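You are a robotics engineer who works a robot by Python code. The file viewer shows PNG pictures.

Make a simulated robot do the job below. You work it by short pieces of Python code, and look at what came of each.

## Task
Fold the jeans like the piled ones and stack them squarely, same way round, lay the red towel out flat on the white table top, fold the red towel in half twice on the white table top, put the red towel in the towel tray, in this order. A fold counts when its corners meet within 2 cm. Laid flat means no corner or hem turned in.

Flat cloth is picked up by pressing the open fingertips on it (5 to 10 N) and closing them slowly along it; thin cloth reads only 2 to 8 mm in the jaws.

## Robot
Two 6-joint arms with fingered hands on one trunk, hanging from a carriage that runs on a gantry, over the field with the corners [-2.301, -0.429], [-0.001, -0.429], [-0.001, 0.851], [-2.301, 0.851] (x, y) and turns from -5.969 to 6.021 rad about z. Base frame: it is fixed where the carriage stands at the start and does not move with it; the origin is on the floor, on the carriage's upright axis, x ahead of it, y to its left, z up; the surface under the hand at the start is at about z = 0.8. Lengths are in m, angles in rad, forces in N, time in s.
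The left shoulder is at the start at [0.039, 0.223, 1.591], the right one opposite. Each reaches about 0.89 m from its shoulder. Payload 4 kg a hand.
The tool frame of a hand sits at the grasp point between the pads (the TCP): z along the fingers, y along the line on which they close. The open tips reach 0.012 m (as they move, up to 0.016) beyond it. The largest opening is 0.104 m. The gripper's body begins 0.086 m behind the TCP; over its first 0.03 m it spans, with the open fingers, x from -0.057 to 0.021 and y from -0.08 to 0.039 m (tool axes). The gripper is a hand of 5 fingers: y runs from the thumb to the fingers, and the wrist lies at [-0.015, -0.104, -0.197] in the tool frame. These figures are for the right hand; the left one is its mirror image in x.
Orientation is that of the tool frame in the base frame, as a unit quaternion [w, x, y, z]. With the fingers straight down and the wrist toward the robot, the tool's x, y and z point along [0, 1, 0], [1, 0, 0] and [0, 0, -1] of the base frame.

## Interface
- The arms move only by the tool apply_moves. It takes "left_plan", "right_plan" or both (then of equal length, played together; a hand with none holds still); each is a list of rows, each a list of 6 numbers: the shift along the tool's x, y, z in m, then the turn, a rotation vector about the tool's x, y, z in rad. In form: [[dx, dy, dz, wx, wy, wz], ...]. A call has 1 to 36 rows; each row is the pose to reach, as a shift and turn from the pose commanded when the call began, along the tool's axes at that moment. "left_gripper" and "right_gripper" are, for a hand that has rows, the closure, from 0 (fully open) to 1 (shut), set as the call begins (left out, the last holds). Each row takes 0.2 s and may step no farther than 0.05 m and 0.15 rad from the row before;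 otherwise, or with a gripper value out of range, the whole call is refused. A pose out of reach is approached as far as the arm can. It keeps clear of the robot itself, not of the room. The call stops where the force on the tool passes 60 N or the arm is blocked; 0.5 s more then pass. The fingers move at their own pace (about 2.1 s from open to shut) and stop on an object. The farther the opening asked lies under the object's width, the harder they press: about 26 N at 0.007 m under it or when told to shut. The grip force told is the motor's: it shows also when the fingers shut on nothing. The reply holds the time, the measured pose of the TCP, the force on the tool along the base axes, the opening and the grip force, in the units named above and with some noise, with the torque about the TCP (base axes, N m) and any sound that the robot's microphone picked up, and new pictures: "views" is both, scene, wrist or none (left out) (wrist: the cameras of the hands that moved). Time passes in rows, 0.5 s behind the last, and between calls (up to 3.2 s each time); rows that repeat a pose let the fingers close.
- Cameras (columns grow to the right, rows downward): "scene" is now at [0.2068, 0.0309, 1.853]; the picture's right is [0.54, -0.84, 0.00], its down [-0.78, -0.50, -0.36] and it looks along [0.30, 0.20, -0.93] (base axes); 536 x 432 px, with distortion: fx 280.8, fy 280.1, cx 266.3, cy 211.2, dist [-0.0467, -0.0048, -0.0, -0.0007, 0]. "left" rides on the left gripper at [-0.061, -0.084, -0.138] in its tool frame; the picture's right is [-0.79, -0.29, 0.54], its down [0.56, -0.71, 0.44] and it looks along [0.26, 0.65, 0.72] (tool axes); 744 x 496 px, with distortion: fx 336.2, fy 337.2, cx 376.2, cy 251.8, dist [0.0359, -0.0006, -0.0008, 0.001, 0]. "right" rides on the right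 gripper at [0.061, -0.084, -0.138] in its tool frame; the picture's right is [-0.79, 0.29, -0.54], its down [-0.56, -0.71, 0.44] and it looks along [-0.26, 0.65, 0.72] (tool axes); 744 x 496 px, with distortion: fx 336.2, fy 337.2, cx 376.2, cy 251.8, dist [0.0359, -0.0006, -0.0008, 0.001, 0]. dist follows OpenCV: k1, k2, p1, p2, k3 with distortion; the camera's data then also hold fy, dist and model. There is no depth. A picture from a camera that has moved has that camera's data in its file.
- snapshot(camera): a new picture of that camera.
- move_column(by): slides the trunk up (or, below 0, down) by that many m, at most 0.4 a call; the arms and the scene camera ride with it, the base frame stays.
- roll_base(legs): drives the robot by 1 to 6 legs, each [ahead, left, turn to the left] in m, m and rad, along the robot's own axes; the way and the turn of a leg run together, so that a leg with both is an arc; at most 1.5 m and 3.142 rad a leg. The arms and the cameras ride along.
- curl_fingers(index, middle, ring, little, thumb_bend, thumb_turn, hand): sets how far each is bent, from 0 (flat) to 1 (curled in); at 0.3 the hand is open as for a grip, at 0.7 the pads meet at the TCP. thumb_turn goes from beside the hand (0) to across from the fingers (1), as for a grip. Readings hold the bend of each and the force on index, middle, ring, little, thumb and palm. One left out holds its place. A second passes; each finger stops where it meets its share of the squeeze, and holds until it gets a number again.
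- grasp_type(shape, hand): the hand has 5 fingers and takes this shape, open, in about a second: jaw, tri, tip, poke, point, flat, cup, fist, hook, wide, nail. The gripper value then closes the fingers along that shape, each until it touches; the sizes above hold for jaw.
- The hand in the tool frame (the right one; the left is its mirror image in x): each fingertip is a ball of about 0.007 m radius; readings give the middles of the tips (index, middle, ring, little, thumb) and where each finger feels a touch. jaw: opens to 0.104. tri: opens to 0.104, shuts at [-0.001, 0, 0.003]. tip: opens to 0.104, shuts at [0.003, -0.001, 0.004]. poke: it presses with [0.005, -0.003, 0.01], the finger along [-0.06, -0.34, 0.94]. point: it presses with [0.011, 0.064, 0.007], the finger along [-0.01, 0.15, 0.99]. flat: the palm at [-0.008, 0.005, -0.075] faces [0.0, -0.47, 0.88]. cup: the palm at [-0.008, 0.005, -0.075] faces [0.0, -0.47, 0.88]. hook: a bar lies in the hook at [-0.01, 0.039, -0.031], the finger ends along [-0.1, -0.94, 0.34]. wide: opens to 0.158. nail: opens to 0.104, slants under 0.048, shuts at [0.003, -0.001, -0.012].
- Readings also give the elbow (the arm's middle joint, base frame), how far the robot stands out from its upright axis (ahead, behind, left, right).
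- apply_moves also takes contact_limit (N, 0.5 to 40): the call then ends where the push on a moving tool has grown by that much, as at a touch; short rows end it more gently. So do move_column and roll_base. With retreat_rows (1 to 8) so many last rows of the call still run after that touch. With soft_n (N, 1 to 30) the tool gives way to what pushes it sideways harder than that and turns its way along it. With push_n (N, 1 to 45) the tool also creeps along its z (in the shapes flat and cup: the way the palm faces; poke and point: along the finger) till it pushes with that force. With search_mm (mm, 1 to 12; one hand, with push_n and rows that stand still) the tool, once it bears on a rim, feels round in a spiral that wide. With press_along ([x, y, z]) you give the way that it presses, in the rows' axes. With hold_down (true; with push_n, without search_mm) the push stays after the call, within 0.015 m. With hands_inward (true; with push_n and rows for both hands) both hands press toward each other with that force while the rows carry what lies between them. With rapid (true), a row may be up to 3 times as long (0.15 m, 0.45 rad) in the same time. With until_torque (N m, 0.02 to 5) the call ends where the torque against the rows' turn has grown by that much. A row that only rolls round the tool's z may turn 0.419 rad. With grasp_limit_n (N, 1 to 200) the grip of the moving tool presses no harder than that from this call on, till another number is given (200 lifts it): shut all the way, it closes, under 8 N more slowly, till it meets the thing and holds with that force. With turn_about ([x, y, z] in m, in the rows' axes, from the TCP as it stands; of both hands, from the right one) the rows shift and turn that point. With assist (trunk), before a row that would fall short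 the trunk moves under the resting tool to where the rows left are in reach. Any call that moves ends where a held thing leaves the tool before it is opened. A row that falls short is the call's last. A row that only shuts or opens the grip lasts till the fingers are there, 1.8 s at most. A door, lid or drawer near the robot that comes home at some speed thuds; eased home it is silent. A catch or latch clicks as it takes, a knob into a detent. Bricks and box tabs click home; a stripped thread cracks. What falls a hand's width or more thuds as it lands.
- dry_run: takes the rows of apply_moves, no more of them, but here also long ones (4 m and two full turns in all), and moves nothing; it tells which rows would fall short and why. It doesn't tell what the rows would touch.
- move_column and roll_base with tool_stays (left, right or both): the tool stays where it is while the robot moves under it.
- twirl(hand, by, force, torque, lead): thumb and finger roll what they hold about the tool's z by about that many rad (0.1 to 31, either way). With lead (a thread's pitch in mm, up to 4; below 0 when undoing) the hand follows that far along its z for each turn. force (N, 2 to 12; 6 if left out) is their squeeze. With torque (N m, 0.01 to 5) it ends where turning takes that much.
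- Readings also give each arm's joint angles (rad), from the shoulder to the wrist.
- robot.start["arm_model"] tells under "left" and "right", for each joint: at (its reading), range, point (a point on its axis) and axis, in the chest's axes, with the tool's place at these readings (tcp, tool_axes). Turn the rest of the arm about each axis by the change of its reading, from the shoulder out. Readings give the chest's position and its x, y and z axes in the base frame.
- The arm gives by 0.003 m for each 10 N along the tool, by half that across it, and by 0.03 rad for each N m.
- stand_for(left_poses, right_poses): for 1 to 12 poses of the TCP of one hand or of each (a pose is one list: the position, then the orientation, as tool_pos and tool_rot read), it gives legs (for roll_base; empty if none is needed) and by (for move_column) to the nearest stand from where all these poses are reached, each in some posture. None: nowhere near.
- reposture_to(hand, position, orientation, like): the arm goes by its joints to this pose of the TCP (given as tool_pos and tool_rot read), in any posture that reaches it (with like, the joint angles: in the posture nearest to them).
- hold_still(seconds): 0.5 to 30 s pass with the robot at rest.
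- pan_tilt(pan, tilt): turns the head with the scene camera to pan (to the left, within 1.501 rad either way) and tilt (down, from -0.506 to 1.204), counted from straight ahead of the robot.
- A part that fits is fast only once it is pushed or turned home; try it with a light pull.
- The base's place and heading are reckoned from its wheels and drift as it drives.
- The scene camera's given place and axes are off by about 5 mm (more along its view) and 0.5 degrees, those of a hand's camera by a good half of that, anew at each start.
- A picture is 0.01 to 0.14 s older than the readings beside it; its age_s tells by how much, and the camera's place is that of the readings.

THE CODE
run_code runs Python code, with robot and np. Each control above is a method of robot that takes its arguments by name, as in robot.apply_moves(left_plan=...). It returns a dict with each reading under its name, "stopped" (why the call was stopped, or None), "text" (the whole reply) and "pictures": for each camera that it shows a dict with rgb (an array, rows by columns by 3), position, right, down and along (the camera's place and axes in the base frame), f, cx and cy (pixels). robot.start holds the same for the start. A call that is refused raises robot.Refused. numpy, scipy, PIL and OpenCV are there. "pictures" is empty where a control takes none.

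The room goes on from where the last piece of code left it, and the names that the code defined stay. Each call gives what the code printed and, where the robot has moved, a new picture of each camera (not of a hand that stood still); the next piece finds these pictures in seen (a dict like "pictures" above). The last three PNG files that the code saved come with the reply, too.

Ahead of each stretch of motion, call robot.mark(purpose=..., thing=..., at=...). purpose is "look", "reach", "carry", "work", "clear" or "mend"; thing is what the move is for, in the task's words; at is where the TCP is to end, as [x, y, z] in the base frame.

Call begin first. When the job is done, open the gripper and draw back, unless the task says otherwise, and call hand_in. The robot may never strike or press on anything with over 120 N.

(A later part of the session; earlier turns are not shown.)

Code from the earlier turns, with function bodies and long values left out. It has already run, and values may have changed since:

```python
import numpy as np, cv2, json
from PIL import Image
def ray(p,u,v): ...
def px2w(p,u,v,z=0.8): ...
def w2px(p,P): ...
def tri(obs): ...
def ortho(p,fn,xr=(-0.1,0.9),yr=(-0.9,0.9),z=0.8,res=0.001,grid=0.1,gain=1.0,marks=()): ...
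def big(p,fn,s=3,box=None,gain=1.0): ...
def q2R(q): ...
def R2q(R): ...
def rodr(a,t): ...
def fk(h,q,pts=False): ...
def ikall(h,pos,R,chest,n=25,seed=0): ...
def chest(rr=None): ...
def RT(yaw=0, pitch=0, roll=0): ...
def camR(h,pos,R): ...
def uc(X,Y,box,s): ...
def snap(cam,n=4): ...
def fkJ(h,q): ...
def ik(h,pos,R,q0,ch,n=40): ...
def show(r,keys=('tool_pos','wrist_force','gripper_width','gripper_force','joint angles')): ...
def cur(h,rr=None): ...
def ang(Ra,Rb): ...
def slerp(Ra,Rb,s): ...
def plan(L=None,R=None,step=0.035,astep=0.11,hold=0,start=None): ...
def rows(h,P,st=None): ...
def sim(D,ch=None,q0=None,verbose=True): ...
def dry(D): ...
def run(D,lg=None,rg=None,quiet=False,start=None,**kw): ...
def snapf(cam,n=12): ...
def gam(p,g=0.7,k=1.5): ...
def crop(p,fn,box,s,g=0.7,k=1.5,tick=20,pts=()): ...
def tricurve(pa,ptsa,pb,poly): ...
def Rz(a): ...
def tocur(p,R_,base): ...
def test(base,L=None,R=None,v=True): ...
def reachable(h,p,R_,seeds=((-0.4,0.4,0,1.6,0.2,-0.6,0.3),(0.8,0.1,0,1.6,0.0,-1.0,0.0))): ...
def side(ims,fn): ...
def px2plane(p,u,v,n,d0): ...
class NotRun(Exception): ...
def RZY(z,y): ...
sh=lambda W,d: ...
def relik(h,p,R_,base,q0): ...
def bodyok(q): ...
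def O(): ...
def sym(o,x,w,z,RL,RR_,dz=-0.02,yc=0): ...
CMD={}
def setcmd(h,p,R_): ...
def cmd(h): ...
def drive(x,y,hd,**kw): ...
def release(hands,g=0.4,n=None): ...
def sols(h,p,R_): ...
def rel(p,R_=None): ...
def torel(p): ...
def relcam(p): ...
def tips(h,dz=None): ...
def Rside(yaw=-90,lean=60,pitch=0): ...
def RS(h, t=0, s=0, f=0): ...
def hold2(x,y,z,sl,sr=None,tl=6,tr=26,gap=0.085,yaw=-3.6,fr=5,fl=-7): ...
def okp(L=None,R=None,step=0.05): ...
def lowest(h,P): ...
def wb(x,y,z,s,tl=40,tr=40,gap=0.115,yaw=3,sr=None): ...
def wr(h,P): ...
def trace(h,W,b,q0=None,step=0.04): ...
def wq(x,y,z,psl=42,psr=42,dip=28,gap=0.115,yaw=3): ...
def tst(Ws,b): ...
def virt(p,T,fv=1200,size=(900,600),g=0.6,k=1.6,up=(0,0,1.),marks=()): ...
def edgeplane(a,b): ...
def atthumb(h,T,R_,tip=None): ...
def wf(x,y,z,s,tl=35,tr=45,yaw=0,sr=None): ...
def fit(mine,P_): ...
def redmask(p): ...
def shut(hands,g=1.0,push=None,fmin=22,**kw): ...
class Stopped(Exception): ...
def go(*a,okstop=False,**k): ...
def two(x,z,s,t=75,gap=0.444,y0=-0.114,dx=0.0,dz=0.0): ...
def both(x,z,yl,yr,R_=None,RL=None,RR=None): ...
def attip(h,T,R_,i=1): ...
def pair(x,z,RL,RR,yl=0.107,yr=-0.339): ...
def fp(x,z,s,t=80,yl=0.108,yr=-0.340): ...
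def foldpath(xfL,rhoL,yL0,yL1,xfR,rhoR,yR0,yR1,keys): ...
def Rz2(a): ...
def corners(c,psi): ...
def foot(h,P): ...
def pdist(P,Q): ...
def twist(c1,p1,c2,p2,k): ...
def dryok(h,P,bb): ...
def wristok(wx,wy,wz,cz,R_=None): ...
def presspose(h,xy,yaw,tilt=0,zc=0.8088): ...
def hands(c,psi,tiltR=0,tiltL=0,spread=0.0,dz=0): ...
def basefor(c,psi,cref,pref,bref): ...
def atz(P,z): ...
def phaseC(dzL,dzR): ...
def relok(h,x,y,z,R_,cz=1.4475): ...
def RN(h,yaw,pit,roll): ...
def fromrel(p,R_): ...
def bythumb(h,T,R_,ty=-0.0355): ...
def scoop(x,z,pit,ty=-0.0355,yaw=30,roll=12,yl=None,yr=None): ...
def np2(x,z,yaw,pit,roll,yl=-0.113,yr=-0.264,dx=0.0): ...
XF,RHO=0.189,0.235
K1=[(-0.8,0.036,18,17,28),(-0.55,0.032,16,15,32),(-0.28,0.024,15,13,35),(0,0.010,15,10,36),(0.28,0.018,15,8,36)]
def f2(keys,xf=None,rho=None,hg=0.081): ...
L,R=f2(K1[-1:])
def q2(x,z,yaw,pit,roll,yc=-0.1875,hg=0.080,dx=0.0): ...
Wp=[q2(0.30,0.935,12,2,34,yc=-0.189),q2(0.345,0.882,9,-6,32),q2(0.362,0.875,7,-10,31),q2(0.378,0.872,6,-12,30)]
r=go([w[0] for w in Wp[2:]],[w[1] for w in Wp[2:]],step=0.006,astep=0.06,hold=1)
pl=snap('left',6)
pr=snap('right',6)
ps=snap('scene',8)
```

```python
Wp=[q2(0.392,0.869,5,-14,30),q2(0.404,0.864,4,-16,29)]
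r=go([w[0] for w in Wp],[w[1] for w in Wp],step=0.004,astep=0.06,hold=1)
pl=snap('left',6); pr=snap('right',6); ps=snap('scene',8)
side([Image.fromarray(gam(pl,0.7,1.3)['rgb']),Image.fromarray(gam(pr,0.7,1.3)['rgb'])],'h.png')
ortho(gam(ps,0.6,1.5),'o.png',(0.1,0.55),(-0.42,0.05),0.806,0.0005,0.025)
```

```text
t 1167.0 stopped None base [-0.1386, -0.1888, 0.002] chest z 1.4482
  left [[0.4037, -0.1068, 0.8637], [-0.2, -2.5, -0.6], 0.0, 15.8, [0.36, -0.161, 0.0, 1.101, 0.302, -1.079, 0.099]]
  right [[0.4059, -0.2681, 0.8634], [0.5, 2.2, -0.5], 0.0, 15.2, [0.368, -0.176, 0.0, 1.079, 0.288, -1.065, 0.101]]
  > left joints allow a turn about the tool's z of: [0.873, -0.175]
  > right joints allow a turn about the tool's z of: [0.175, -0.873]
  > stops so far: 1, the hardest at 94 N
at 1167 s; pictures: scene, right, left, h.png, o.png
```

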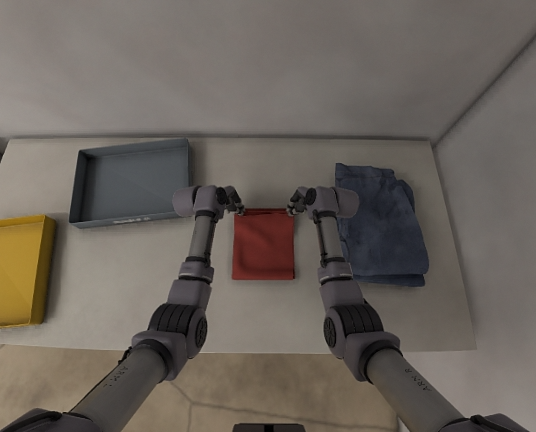

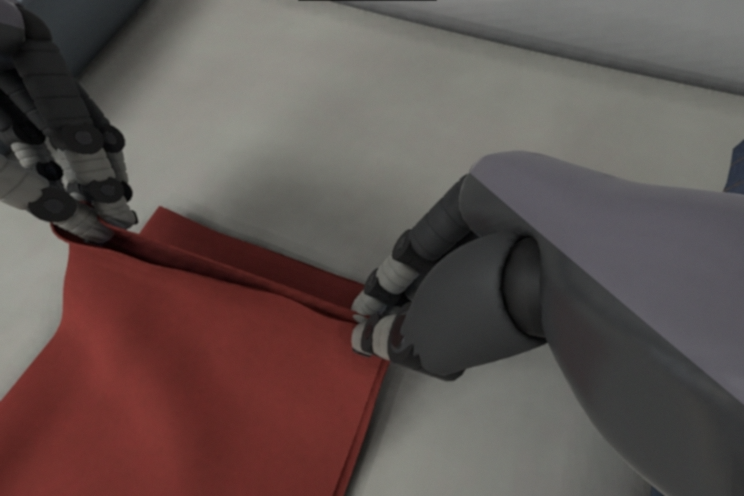

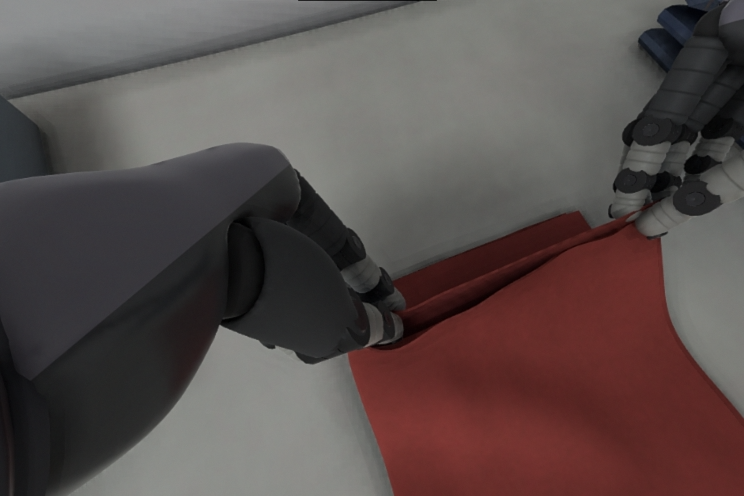

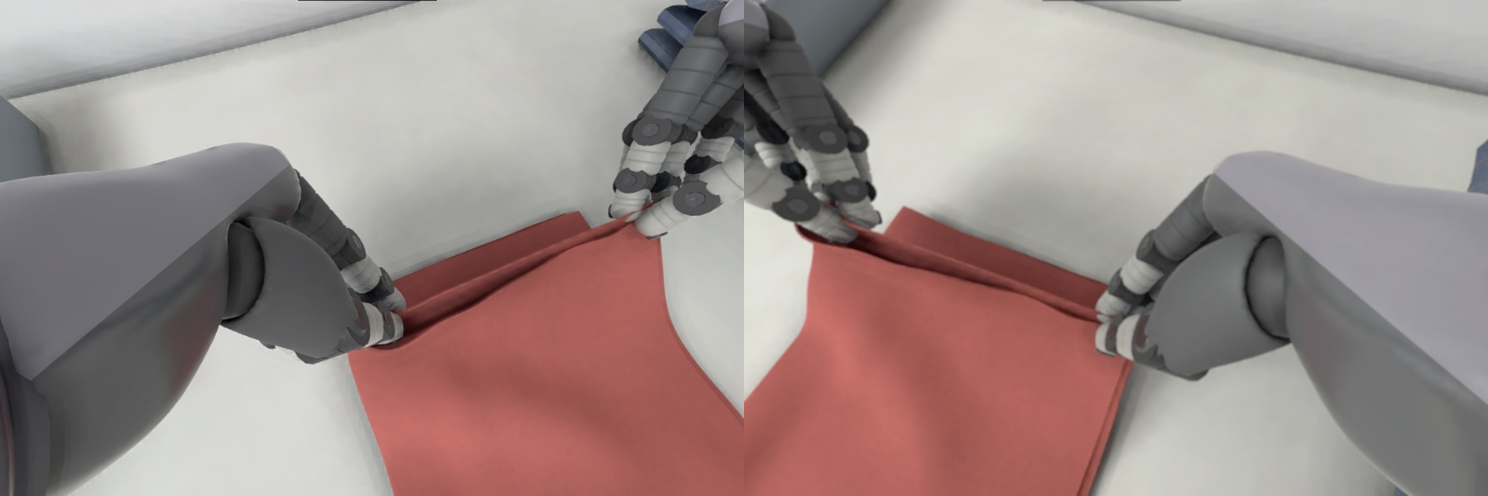

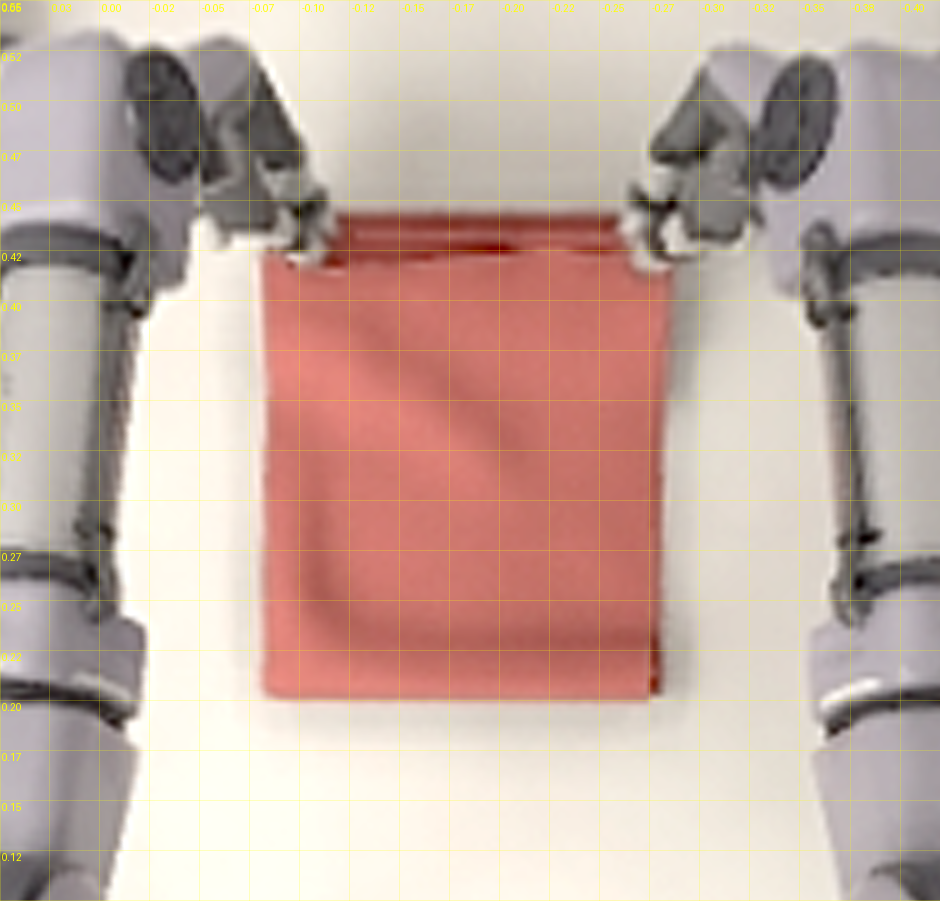

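```python
for z in (0.81,0.815,0.82): print(z,'R kink',px2w(pl,668,315,z),'L kink',px2w(pr,63,318,z))
print('far R',[px2w(pl,579,211.5,z) for z in (0.803,0.807,0.811)],'far L',[px2w(pr,162,207,z) for z in (0.805,0.812,0.82)])
side([ortho(gam(pl,0.8,1.3),None,(0.28,0.48),(-0.33,-0.05),0.812,0.0004,0.02),ortho(gam(pr,0.8,1.3),None,(0.28,0.48),(-0.33,-0.05),0.812,0.0004,0.02)],'c.png')
side([crop(pl,None,(540,170,744,400),3.5,g=0.6,k=1.4),crop(pr,None,(0,170,204,400),3.5,g=0.6,k=1.4)],'a.png')
print(np.round(tips('left'),3)); print(np.round(tips('right'),3))
```

```text
0.81 R kink [ 0.352 -0.285  0.81 ] L kink [ 0.346 -0.079  0.81 ]
0.815 R kink [ 0.352 -0.281  0.815] L kink [ 0.346 -0.083  0.815]
0.82 R kink [ 0.352 -0.277  0.82 ] L kink [ 0.347 -0.088  0.82 ]
far R [array([ 0.44 , -0.288,  0.803]), array([ 0.439, -0.285,  0.807]), array([ 0.438, -0.281,  0.811])] far L [array([ 0.44 , -0.079,  0.805]), array([ 0.437, -0.085,  0.812]), array([ 0.435, -0.092,  0.82 ])]
[[ 0.406 -0.114  0.863]
 [ 0.403 -0.101  0.854]
 [ 0.402 -0.084  0.85 ]
 [ 0.404 -0.063  0.853]
 [ 0.397 -0.107  0.861]]
[[ 0.41  -0.261  0.862]
 [ 0.407 -0.274  0.853]
 [ 0.404 -0.291  0.851]
 [ 0.407 -0.312  0.853]
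 [ 0.398 -0.267  0.862]]
at 1167 s; pictures: c.png, a.png
```

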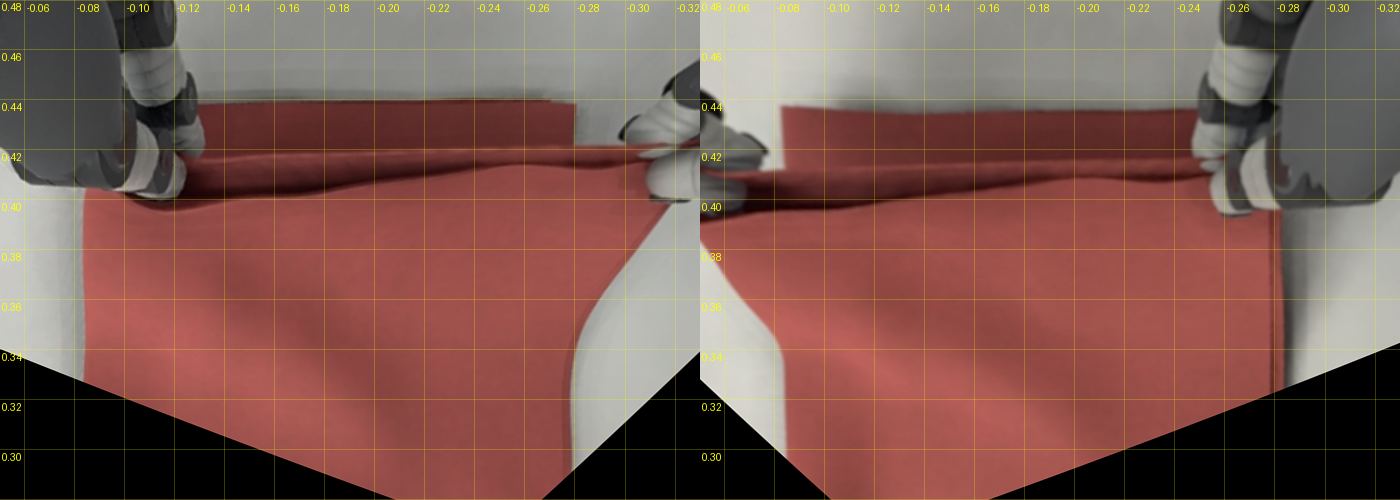

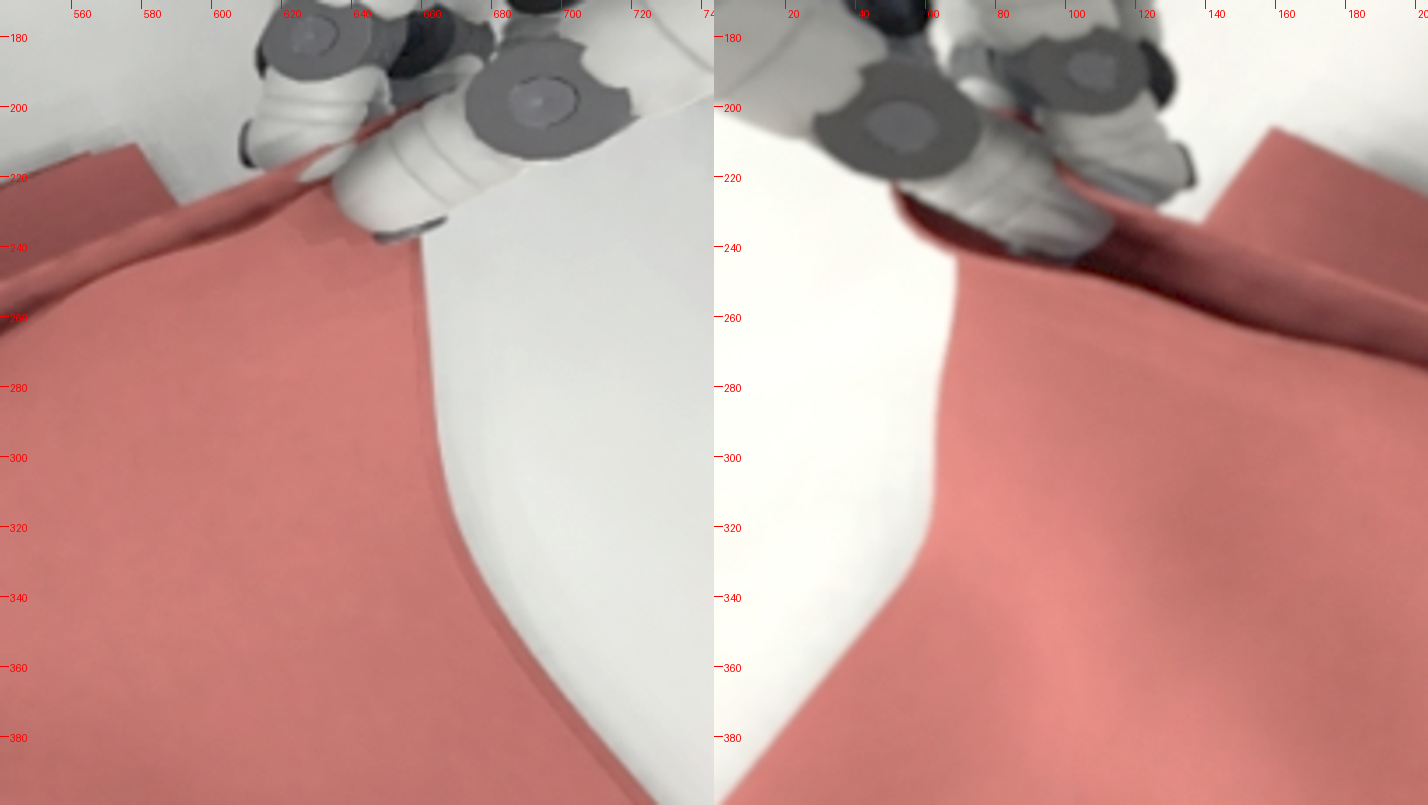

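```python
Wp=[q2(0.418,0.849,2,-19,28,yc=-0.187,hg=0.079),q2(0.428,0.833,0,-22,28,yc=-0.187,hg=0.079)]
REL=[q2(0.428+0.030*k/6,0.833,0,-22+12*k/6,28,yc=-0.187,hg=0.079) for k in range(1,7)]
print(okp([w[0] for w in Wp+REL],[w[1] for w in Wp+REL]))
r=go([w[0] for w in Wp],[w[1] for w in Wp],step=0.007,astep=0.06,hold=1)
pl=snap('left',6); pr=snap('right',6); ps=snap('scene',8)
side([Image.fromarray(gam(pl,0.7,1.3)['rgb']),Image.fromarray(gam(pr,0.7,1.3)['rgb'])],'h.png')
ortho(gam(ps,0.6,1.5),'o.png',(0.1,0.55),(-0.42,0.05),0.806,0.0005,0.025)
side([ortho(gam(pl,0.8,1.3),None,(0.28,0.48),(-0.33,-0.05),0.812,0.0004,0.02),ortho(gam(pr,0.8,1.3),None,(0.28,0.48),(-0.33,-0.05),0.812,0.0004,0.02)],'c.png')
```

```text
every row is in reach
t 1169.0 stopped None base [-0.1386, -0.1888, 0.002] chest z 1.4482
  left [[0.4277, -0.1078, 0.8326], [-0.6, -0.6, 0.2], 0.0, 15.1, [0.574, -0.147, 0.0, 0.667, 0.307, -0.93, 0.159]]
  right [[0.4278, -0.2678, 0.8309], [0.0, 1.1, -0.2], 0.0, 15.2, [0.59, -0.164, 0.0, 0.627, 0.288, -0.906, 0.166]]
  > left joints allow a turn about the tool's z of: [0.349, -0.698]
  > right joints allow a turn about the tool's z of: [0.524, -0.349]
  > stops so far: 1, the hardest at 94 N
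at 1169 s; pictures: scene, right, left, h.png, o.png, c.png
```

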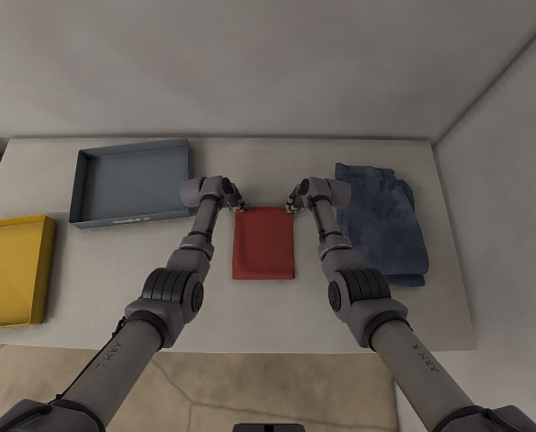

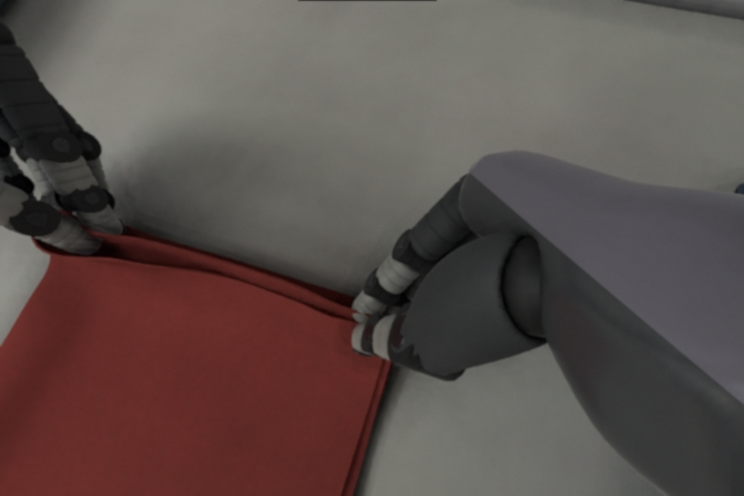

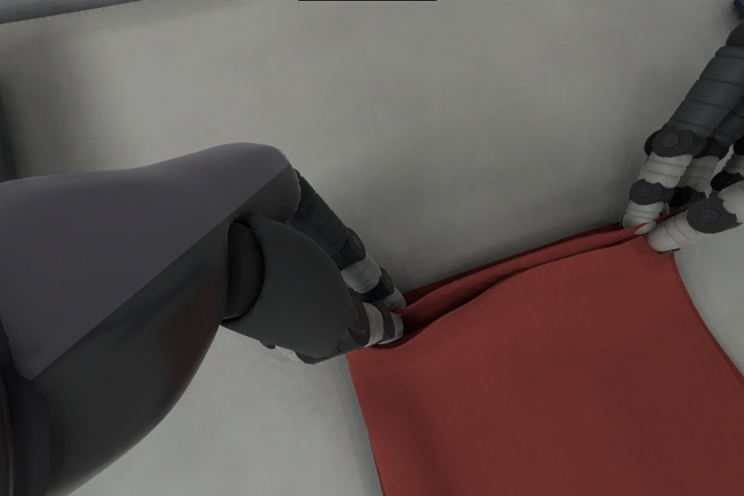

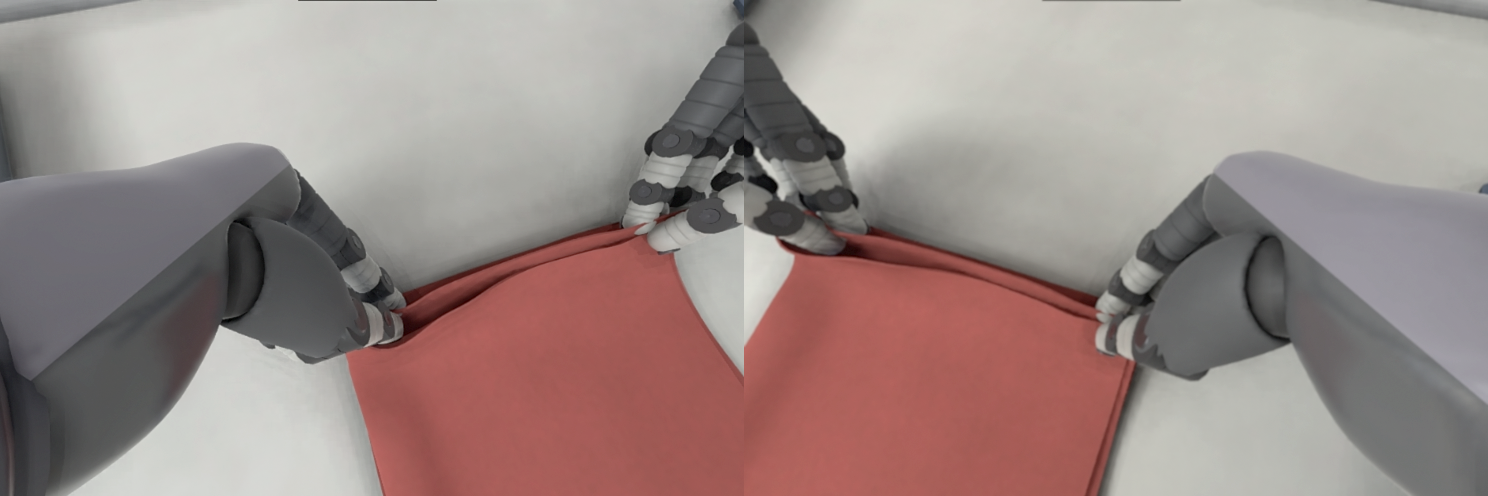

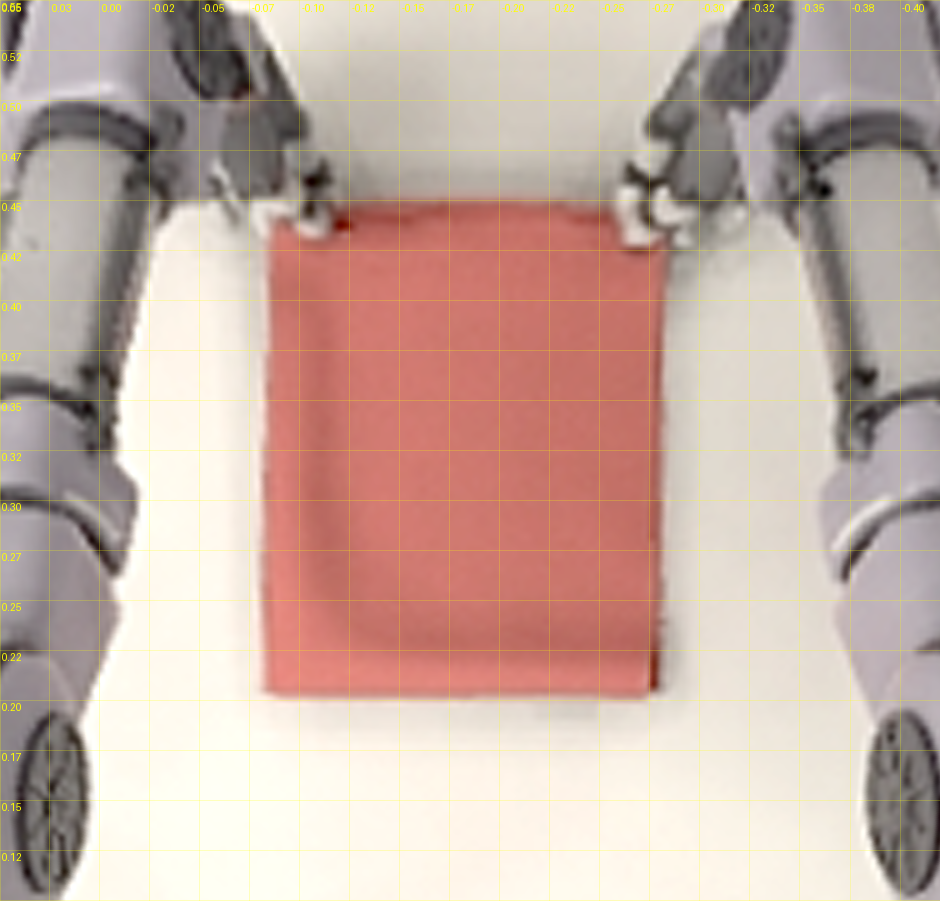

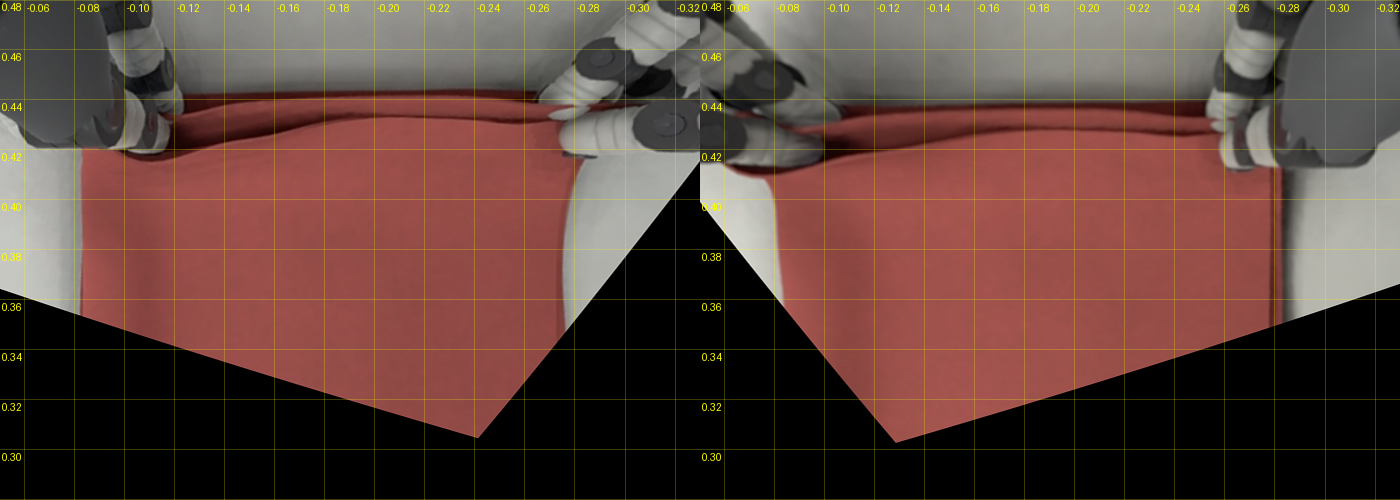

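```python
w=q2(0.432,0.832,0,-22,28,yc=-0.187,hg=0.079)
REL=[q2(0.432+0.032*k/7,0.832,0,-22+16*k/7,28,yc=-0.187,hg=0.079) for k in range(1,8)]
print(okp([a[0] for a in [w]+REL],[a[1] for a in [w]+REL]))
r=go([w[0]],[w[1]],step=0.004)
robot.mark(purpose='clear',thing='red towel',at=[0.464,-0.108,0.832])
r=go([a[0] for a in REL],[a[1] for a in REL],step=0.02,hold=1,lg=0.7,rg=0.7)
pl=snap('left',6); pr=snap('right',6)
side([Image.fromarray(gam(pl,0.7,1.3)['rgb']),Image.fromarray(gam(pr,0.7,1.3)['rgb'])],'h.png')
side([ortho(gam(pl,0.8,1.3),None,(0.30,0.50),(-0.33,-0.05),0.812,0.0004,0.02),ortho(gam(pr,0.8,1.3),None,(0.30,0.50),(-0.33,-0.05),0.812,0.0004,0.02)],'c.png')
print(np.round(tips('left'),3)); print(np.round(tips('right'),3))
```

```text
every row is in reach
t 1170.0 stopped None base [-0.1386, -0.1888, 0.002] chest z 1.4482
  left [[0.433, -0.1068, 0.8317], [-0.2, -1.5, 0.3], 0.0, 14.8, [0.606, -0.145, 0.0, 0.604, 0.318, -0.901, 0.148]]
  right [[0.4331, -0.2674, 0.8294], [0.6, 0.2, 0.1], 0.0, 14.8, [0.623, -0.162, 0.0, 0.565, 0.297, -0.874, 0.166]]
  > left joints allow a turn about the tool's z of: [0.349, -0.524]
  > right joints allow a turn about the tool's z of: [0.524, -0.175]
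  > stops so far: 1, the hardest at 94 N
t 1171.3 stopped None base [-0.1386, -0.1888, 0.002] chest z 1.4482
  left [[0.4652, -0.1068, 0.8321], [-0.1, -0.2, 0.1], 0.0327, 0.0, [0.531, -0.145, 0.0, 0.695, 0.394, -0.667, -0.014]]
  right [[0.4634, -0.2659, 0.8297], [-0.7, 0.2, 0.0], 0.0335, 0.0, [0.548, -0.162, 0.0, 0.654, 0.372, -0.642, -0.007]]
  > left joints allow a turn about the tool's z of: [0.349, -0.873]
  > right joints allow a turn about the tool's z of: [0.873, -0.349]
  > stops so far: 1, the hardest at 94 N
[[ 0.488 -0.116  0.83 ]
 [ 0.487 -0.099  0.821]
 [ 0.487 -0.082  0.816]
 [ 0.487 -0.059  0.818]
 [ 0.441 -0.108  0.832]]
[[ 0.487 -0.258  0.828]
 [ 0.485 -0.273  0.819]
 [ 0.485 -0.291  0.814]
 [ 0.485 -0.314  0.815]
 [ 0.439 -0.265  0.83 ]]
at 1171 s; pictures: scene, right, left, h.png, c.png
```

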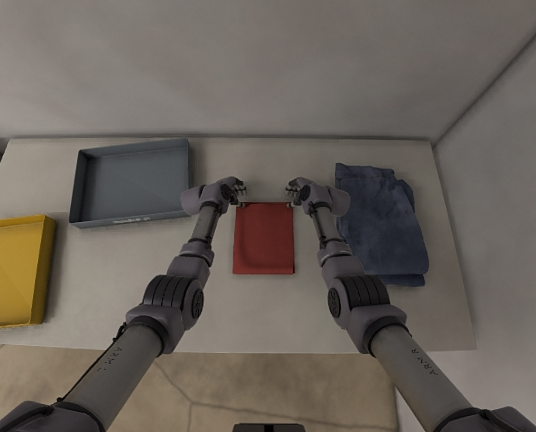

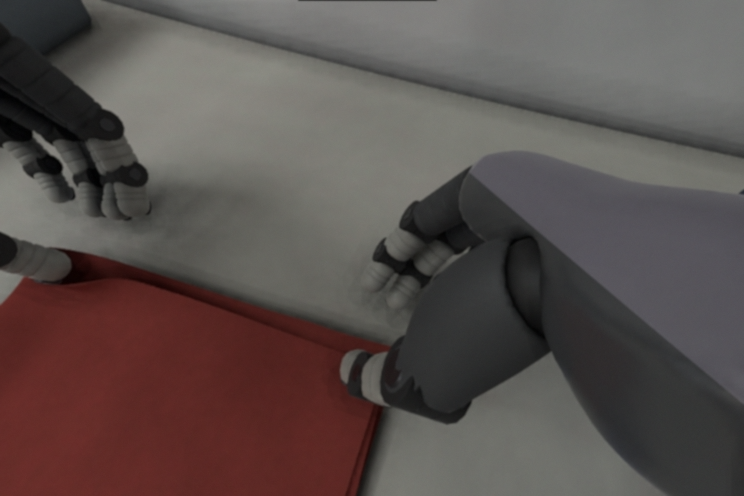

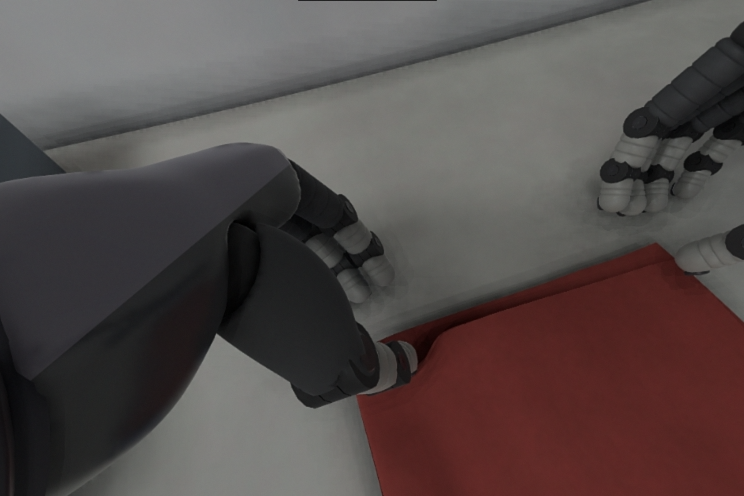

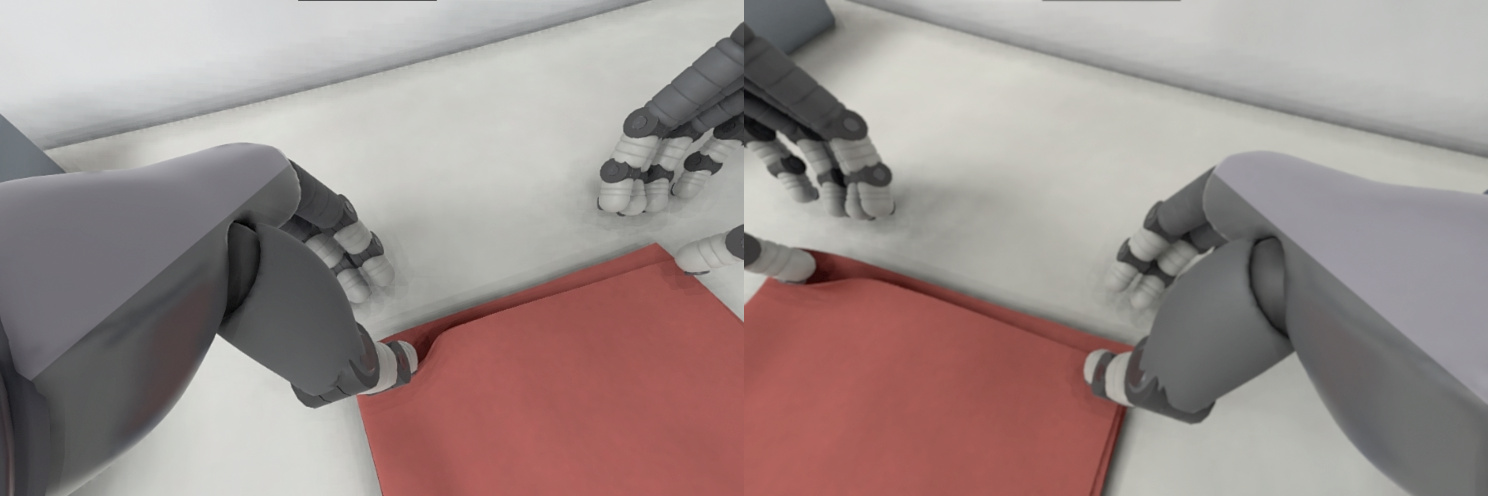

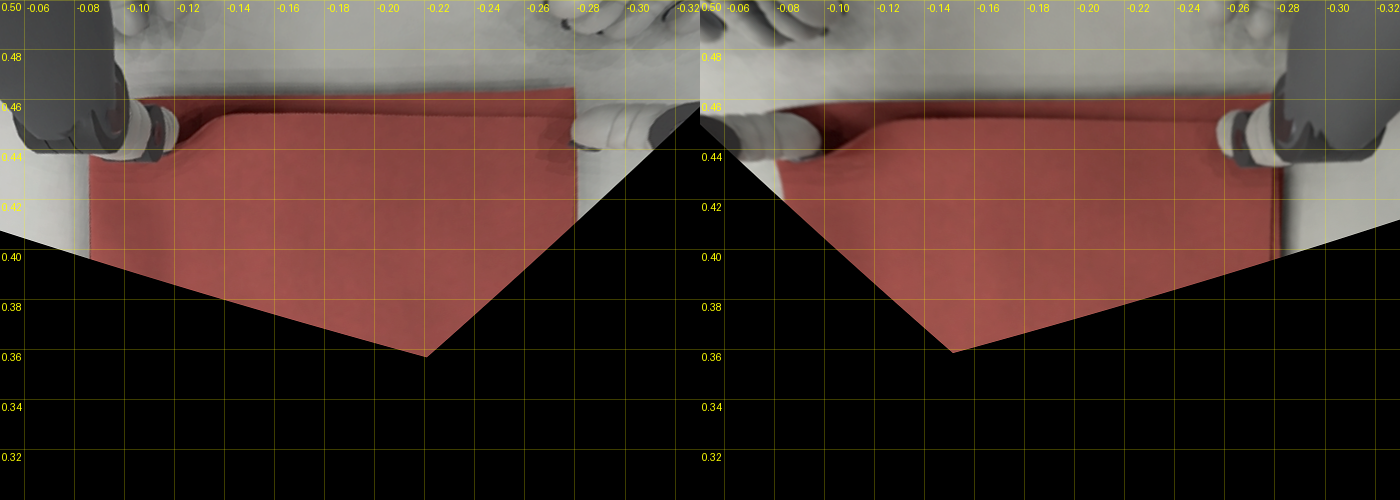

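```python
Wp=[q2(0.478,0.834,0,-4,28,yc=-0.187,hg=0.081),q2(0.490,0.845,2,-2,28,yc=-0.187,hg=0.09),q2(0.490,0.875,5,0,28,yc=-0.187,hg=0.11)]
print(okp([a[0] for a in Wp],[a[1] for a in Wp]))
r=go([a[0] for a in Wp],[a[1] for a in Wp],step=0.012,hold=2)
pl=snap('left',8); pr=snap('right',8); ps=snap('scene',8)
side([Image.fromarray(gam(pl,0.7,1.3)['rgb']),Image.fromarray(gam(pr,0.7,1.3)['rgb'])],'h.png')
side([ortho(gam(pl,0.8,1.3),None,(0.30,0.50),(-0.33,-0.05),0.810,0.0004,0.02),ortho(gam(pr,0.8,1.3),None,(0.30,0.50),(-0.33,-0.05),0.810,0.0004,0.02)],'c.png')
ortho(gam(ps,0.6,1.5),'o.png',(0.1,0.55),(-0.42,0.05),0.806,0.0005,0.025)
```

```text
every row is in reach
t 1173.3 stopped None base [-0.1386, -0.1888, 0.002] chest z 1.4482
  left [[0.4894, -0.0743, 0.8757], [-0.4, 0.4, 0.2], 0.0326, 0.0, [0.525, -0.08, 0.0, 0.848, 0.515, -0.778, -0.157]]
  right [[0.4913, -0.2982, 0.8731], [0.7, 0.1, 0.0], 0.0339, 0.0, [0.545, -0.093, 0.0, 0.81, 0.524, -0.759, -0.173]]
  > left joints allow a turn about the tool's z of: [0.349, -1.222]
  > right joints allow a turn about the tool's z of: [1.222, -0.349]
  > stops so far: 1, the hardest at 94 N
at 1173 s; pictures: scene, right, left, h.png, c.png, o.png
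```

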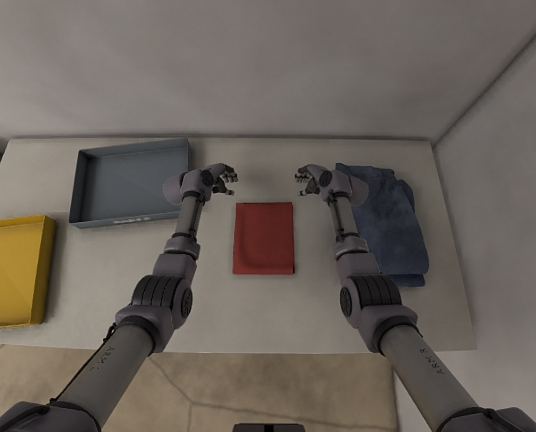

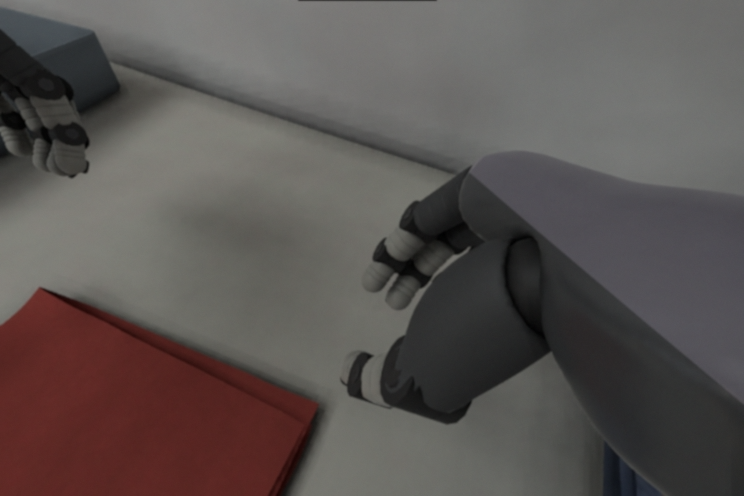

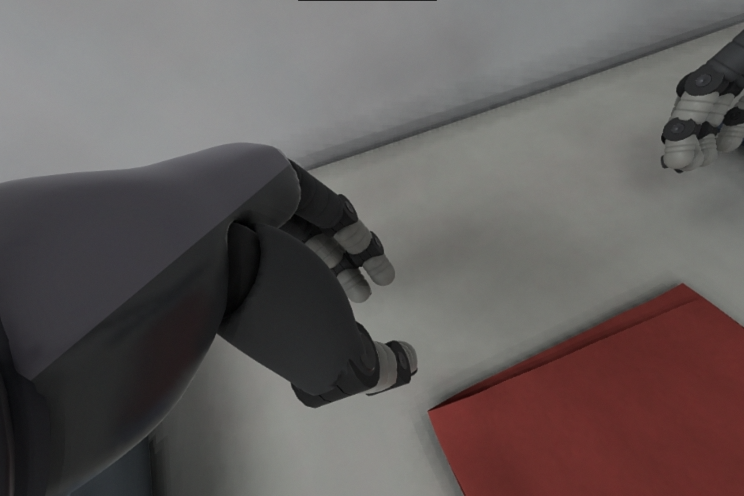

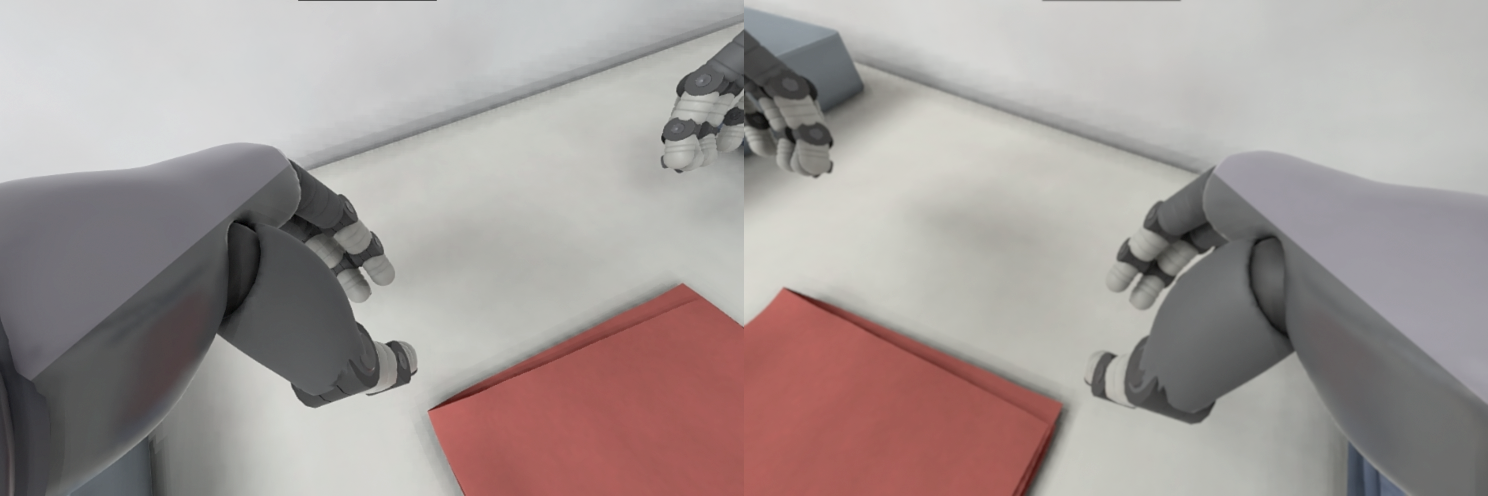

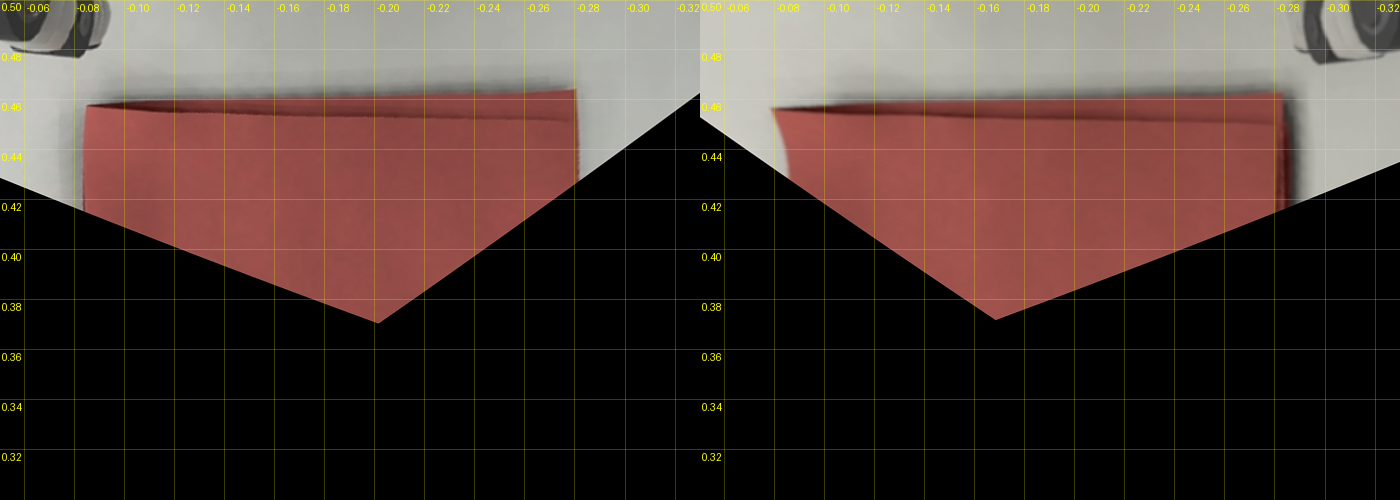

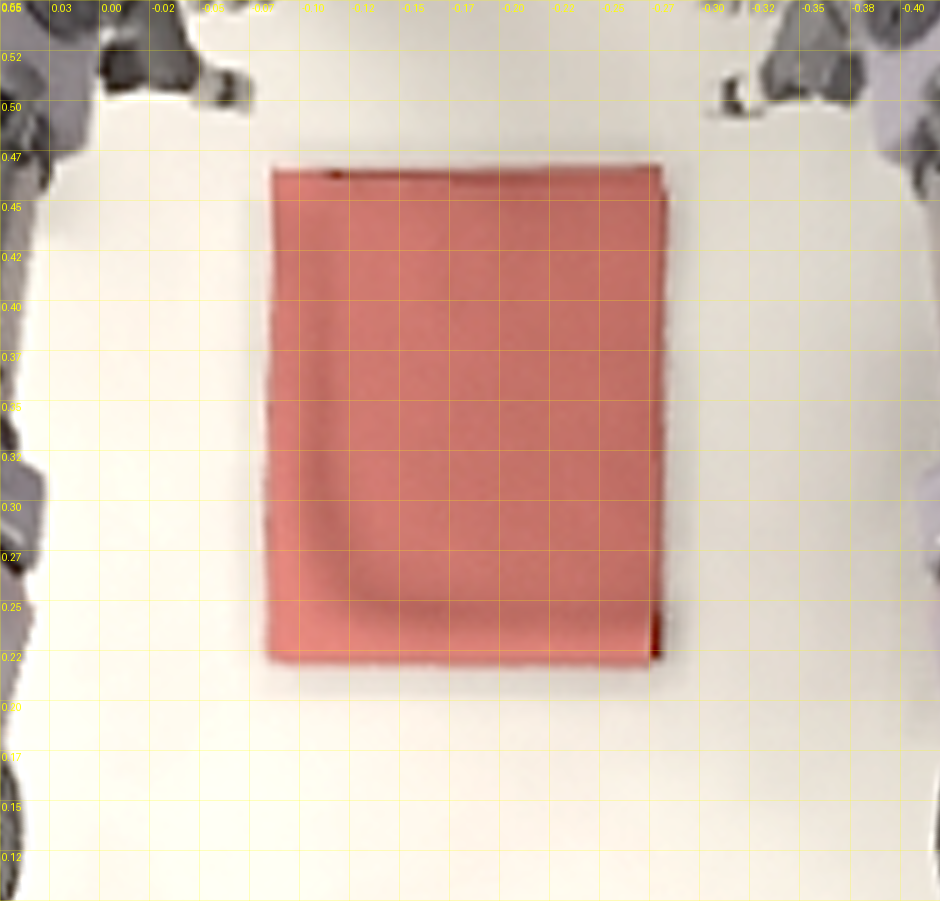

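```python
pl=snap('left',12); pr=snap('right',12)
side([crop(pr,None,(255,380,335,480),8,g=0.5,k=1.6,tick=10),crop(pl,None,(410,380,490,480),8,g=0.5,k=1.6,tick=10)],'a.png')
side([crop(pl,None,(640,265,730,335),8,g=0.5,k=1.6,tick=10),crop(pr,None,(0,270,90,340),8,g=0.5,k=1.6,tick=10)],'b.png')
print('inner top corner',tri([(pl,683,283.5),(pr,317.5,404)]))
print('outer top corner',tri([(pl,703,297),(pr,309,425)]))
print('B top',tri([(pl,428,411),(pr,40,288)]))
```

```text
inner top corner (array([ 0.464, -0.282,  0.808]), [0.0005924541868434232, 0.0005924541868435424])
outer top corner (array([ 0.451, -0.283,  0.808]), [0.00028748572057719647, 0.00028748572057717077])
B top (array([ 0.456, -0.084,  0.814]), [0.0006346036040927889, 0.0006346036040927544])
at 1173 s; pictures: a.png, b.png
```

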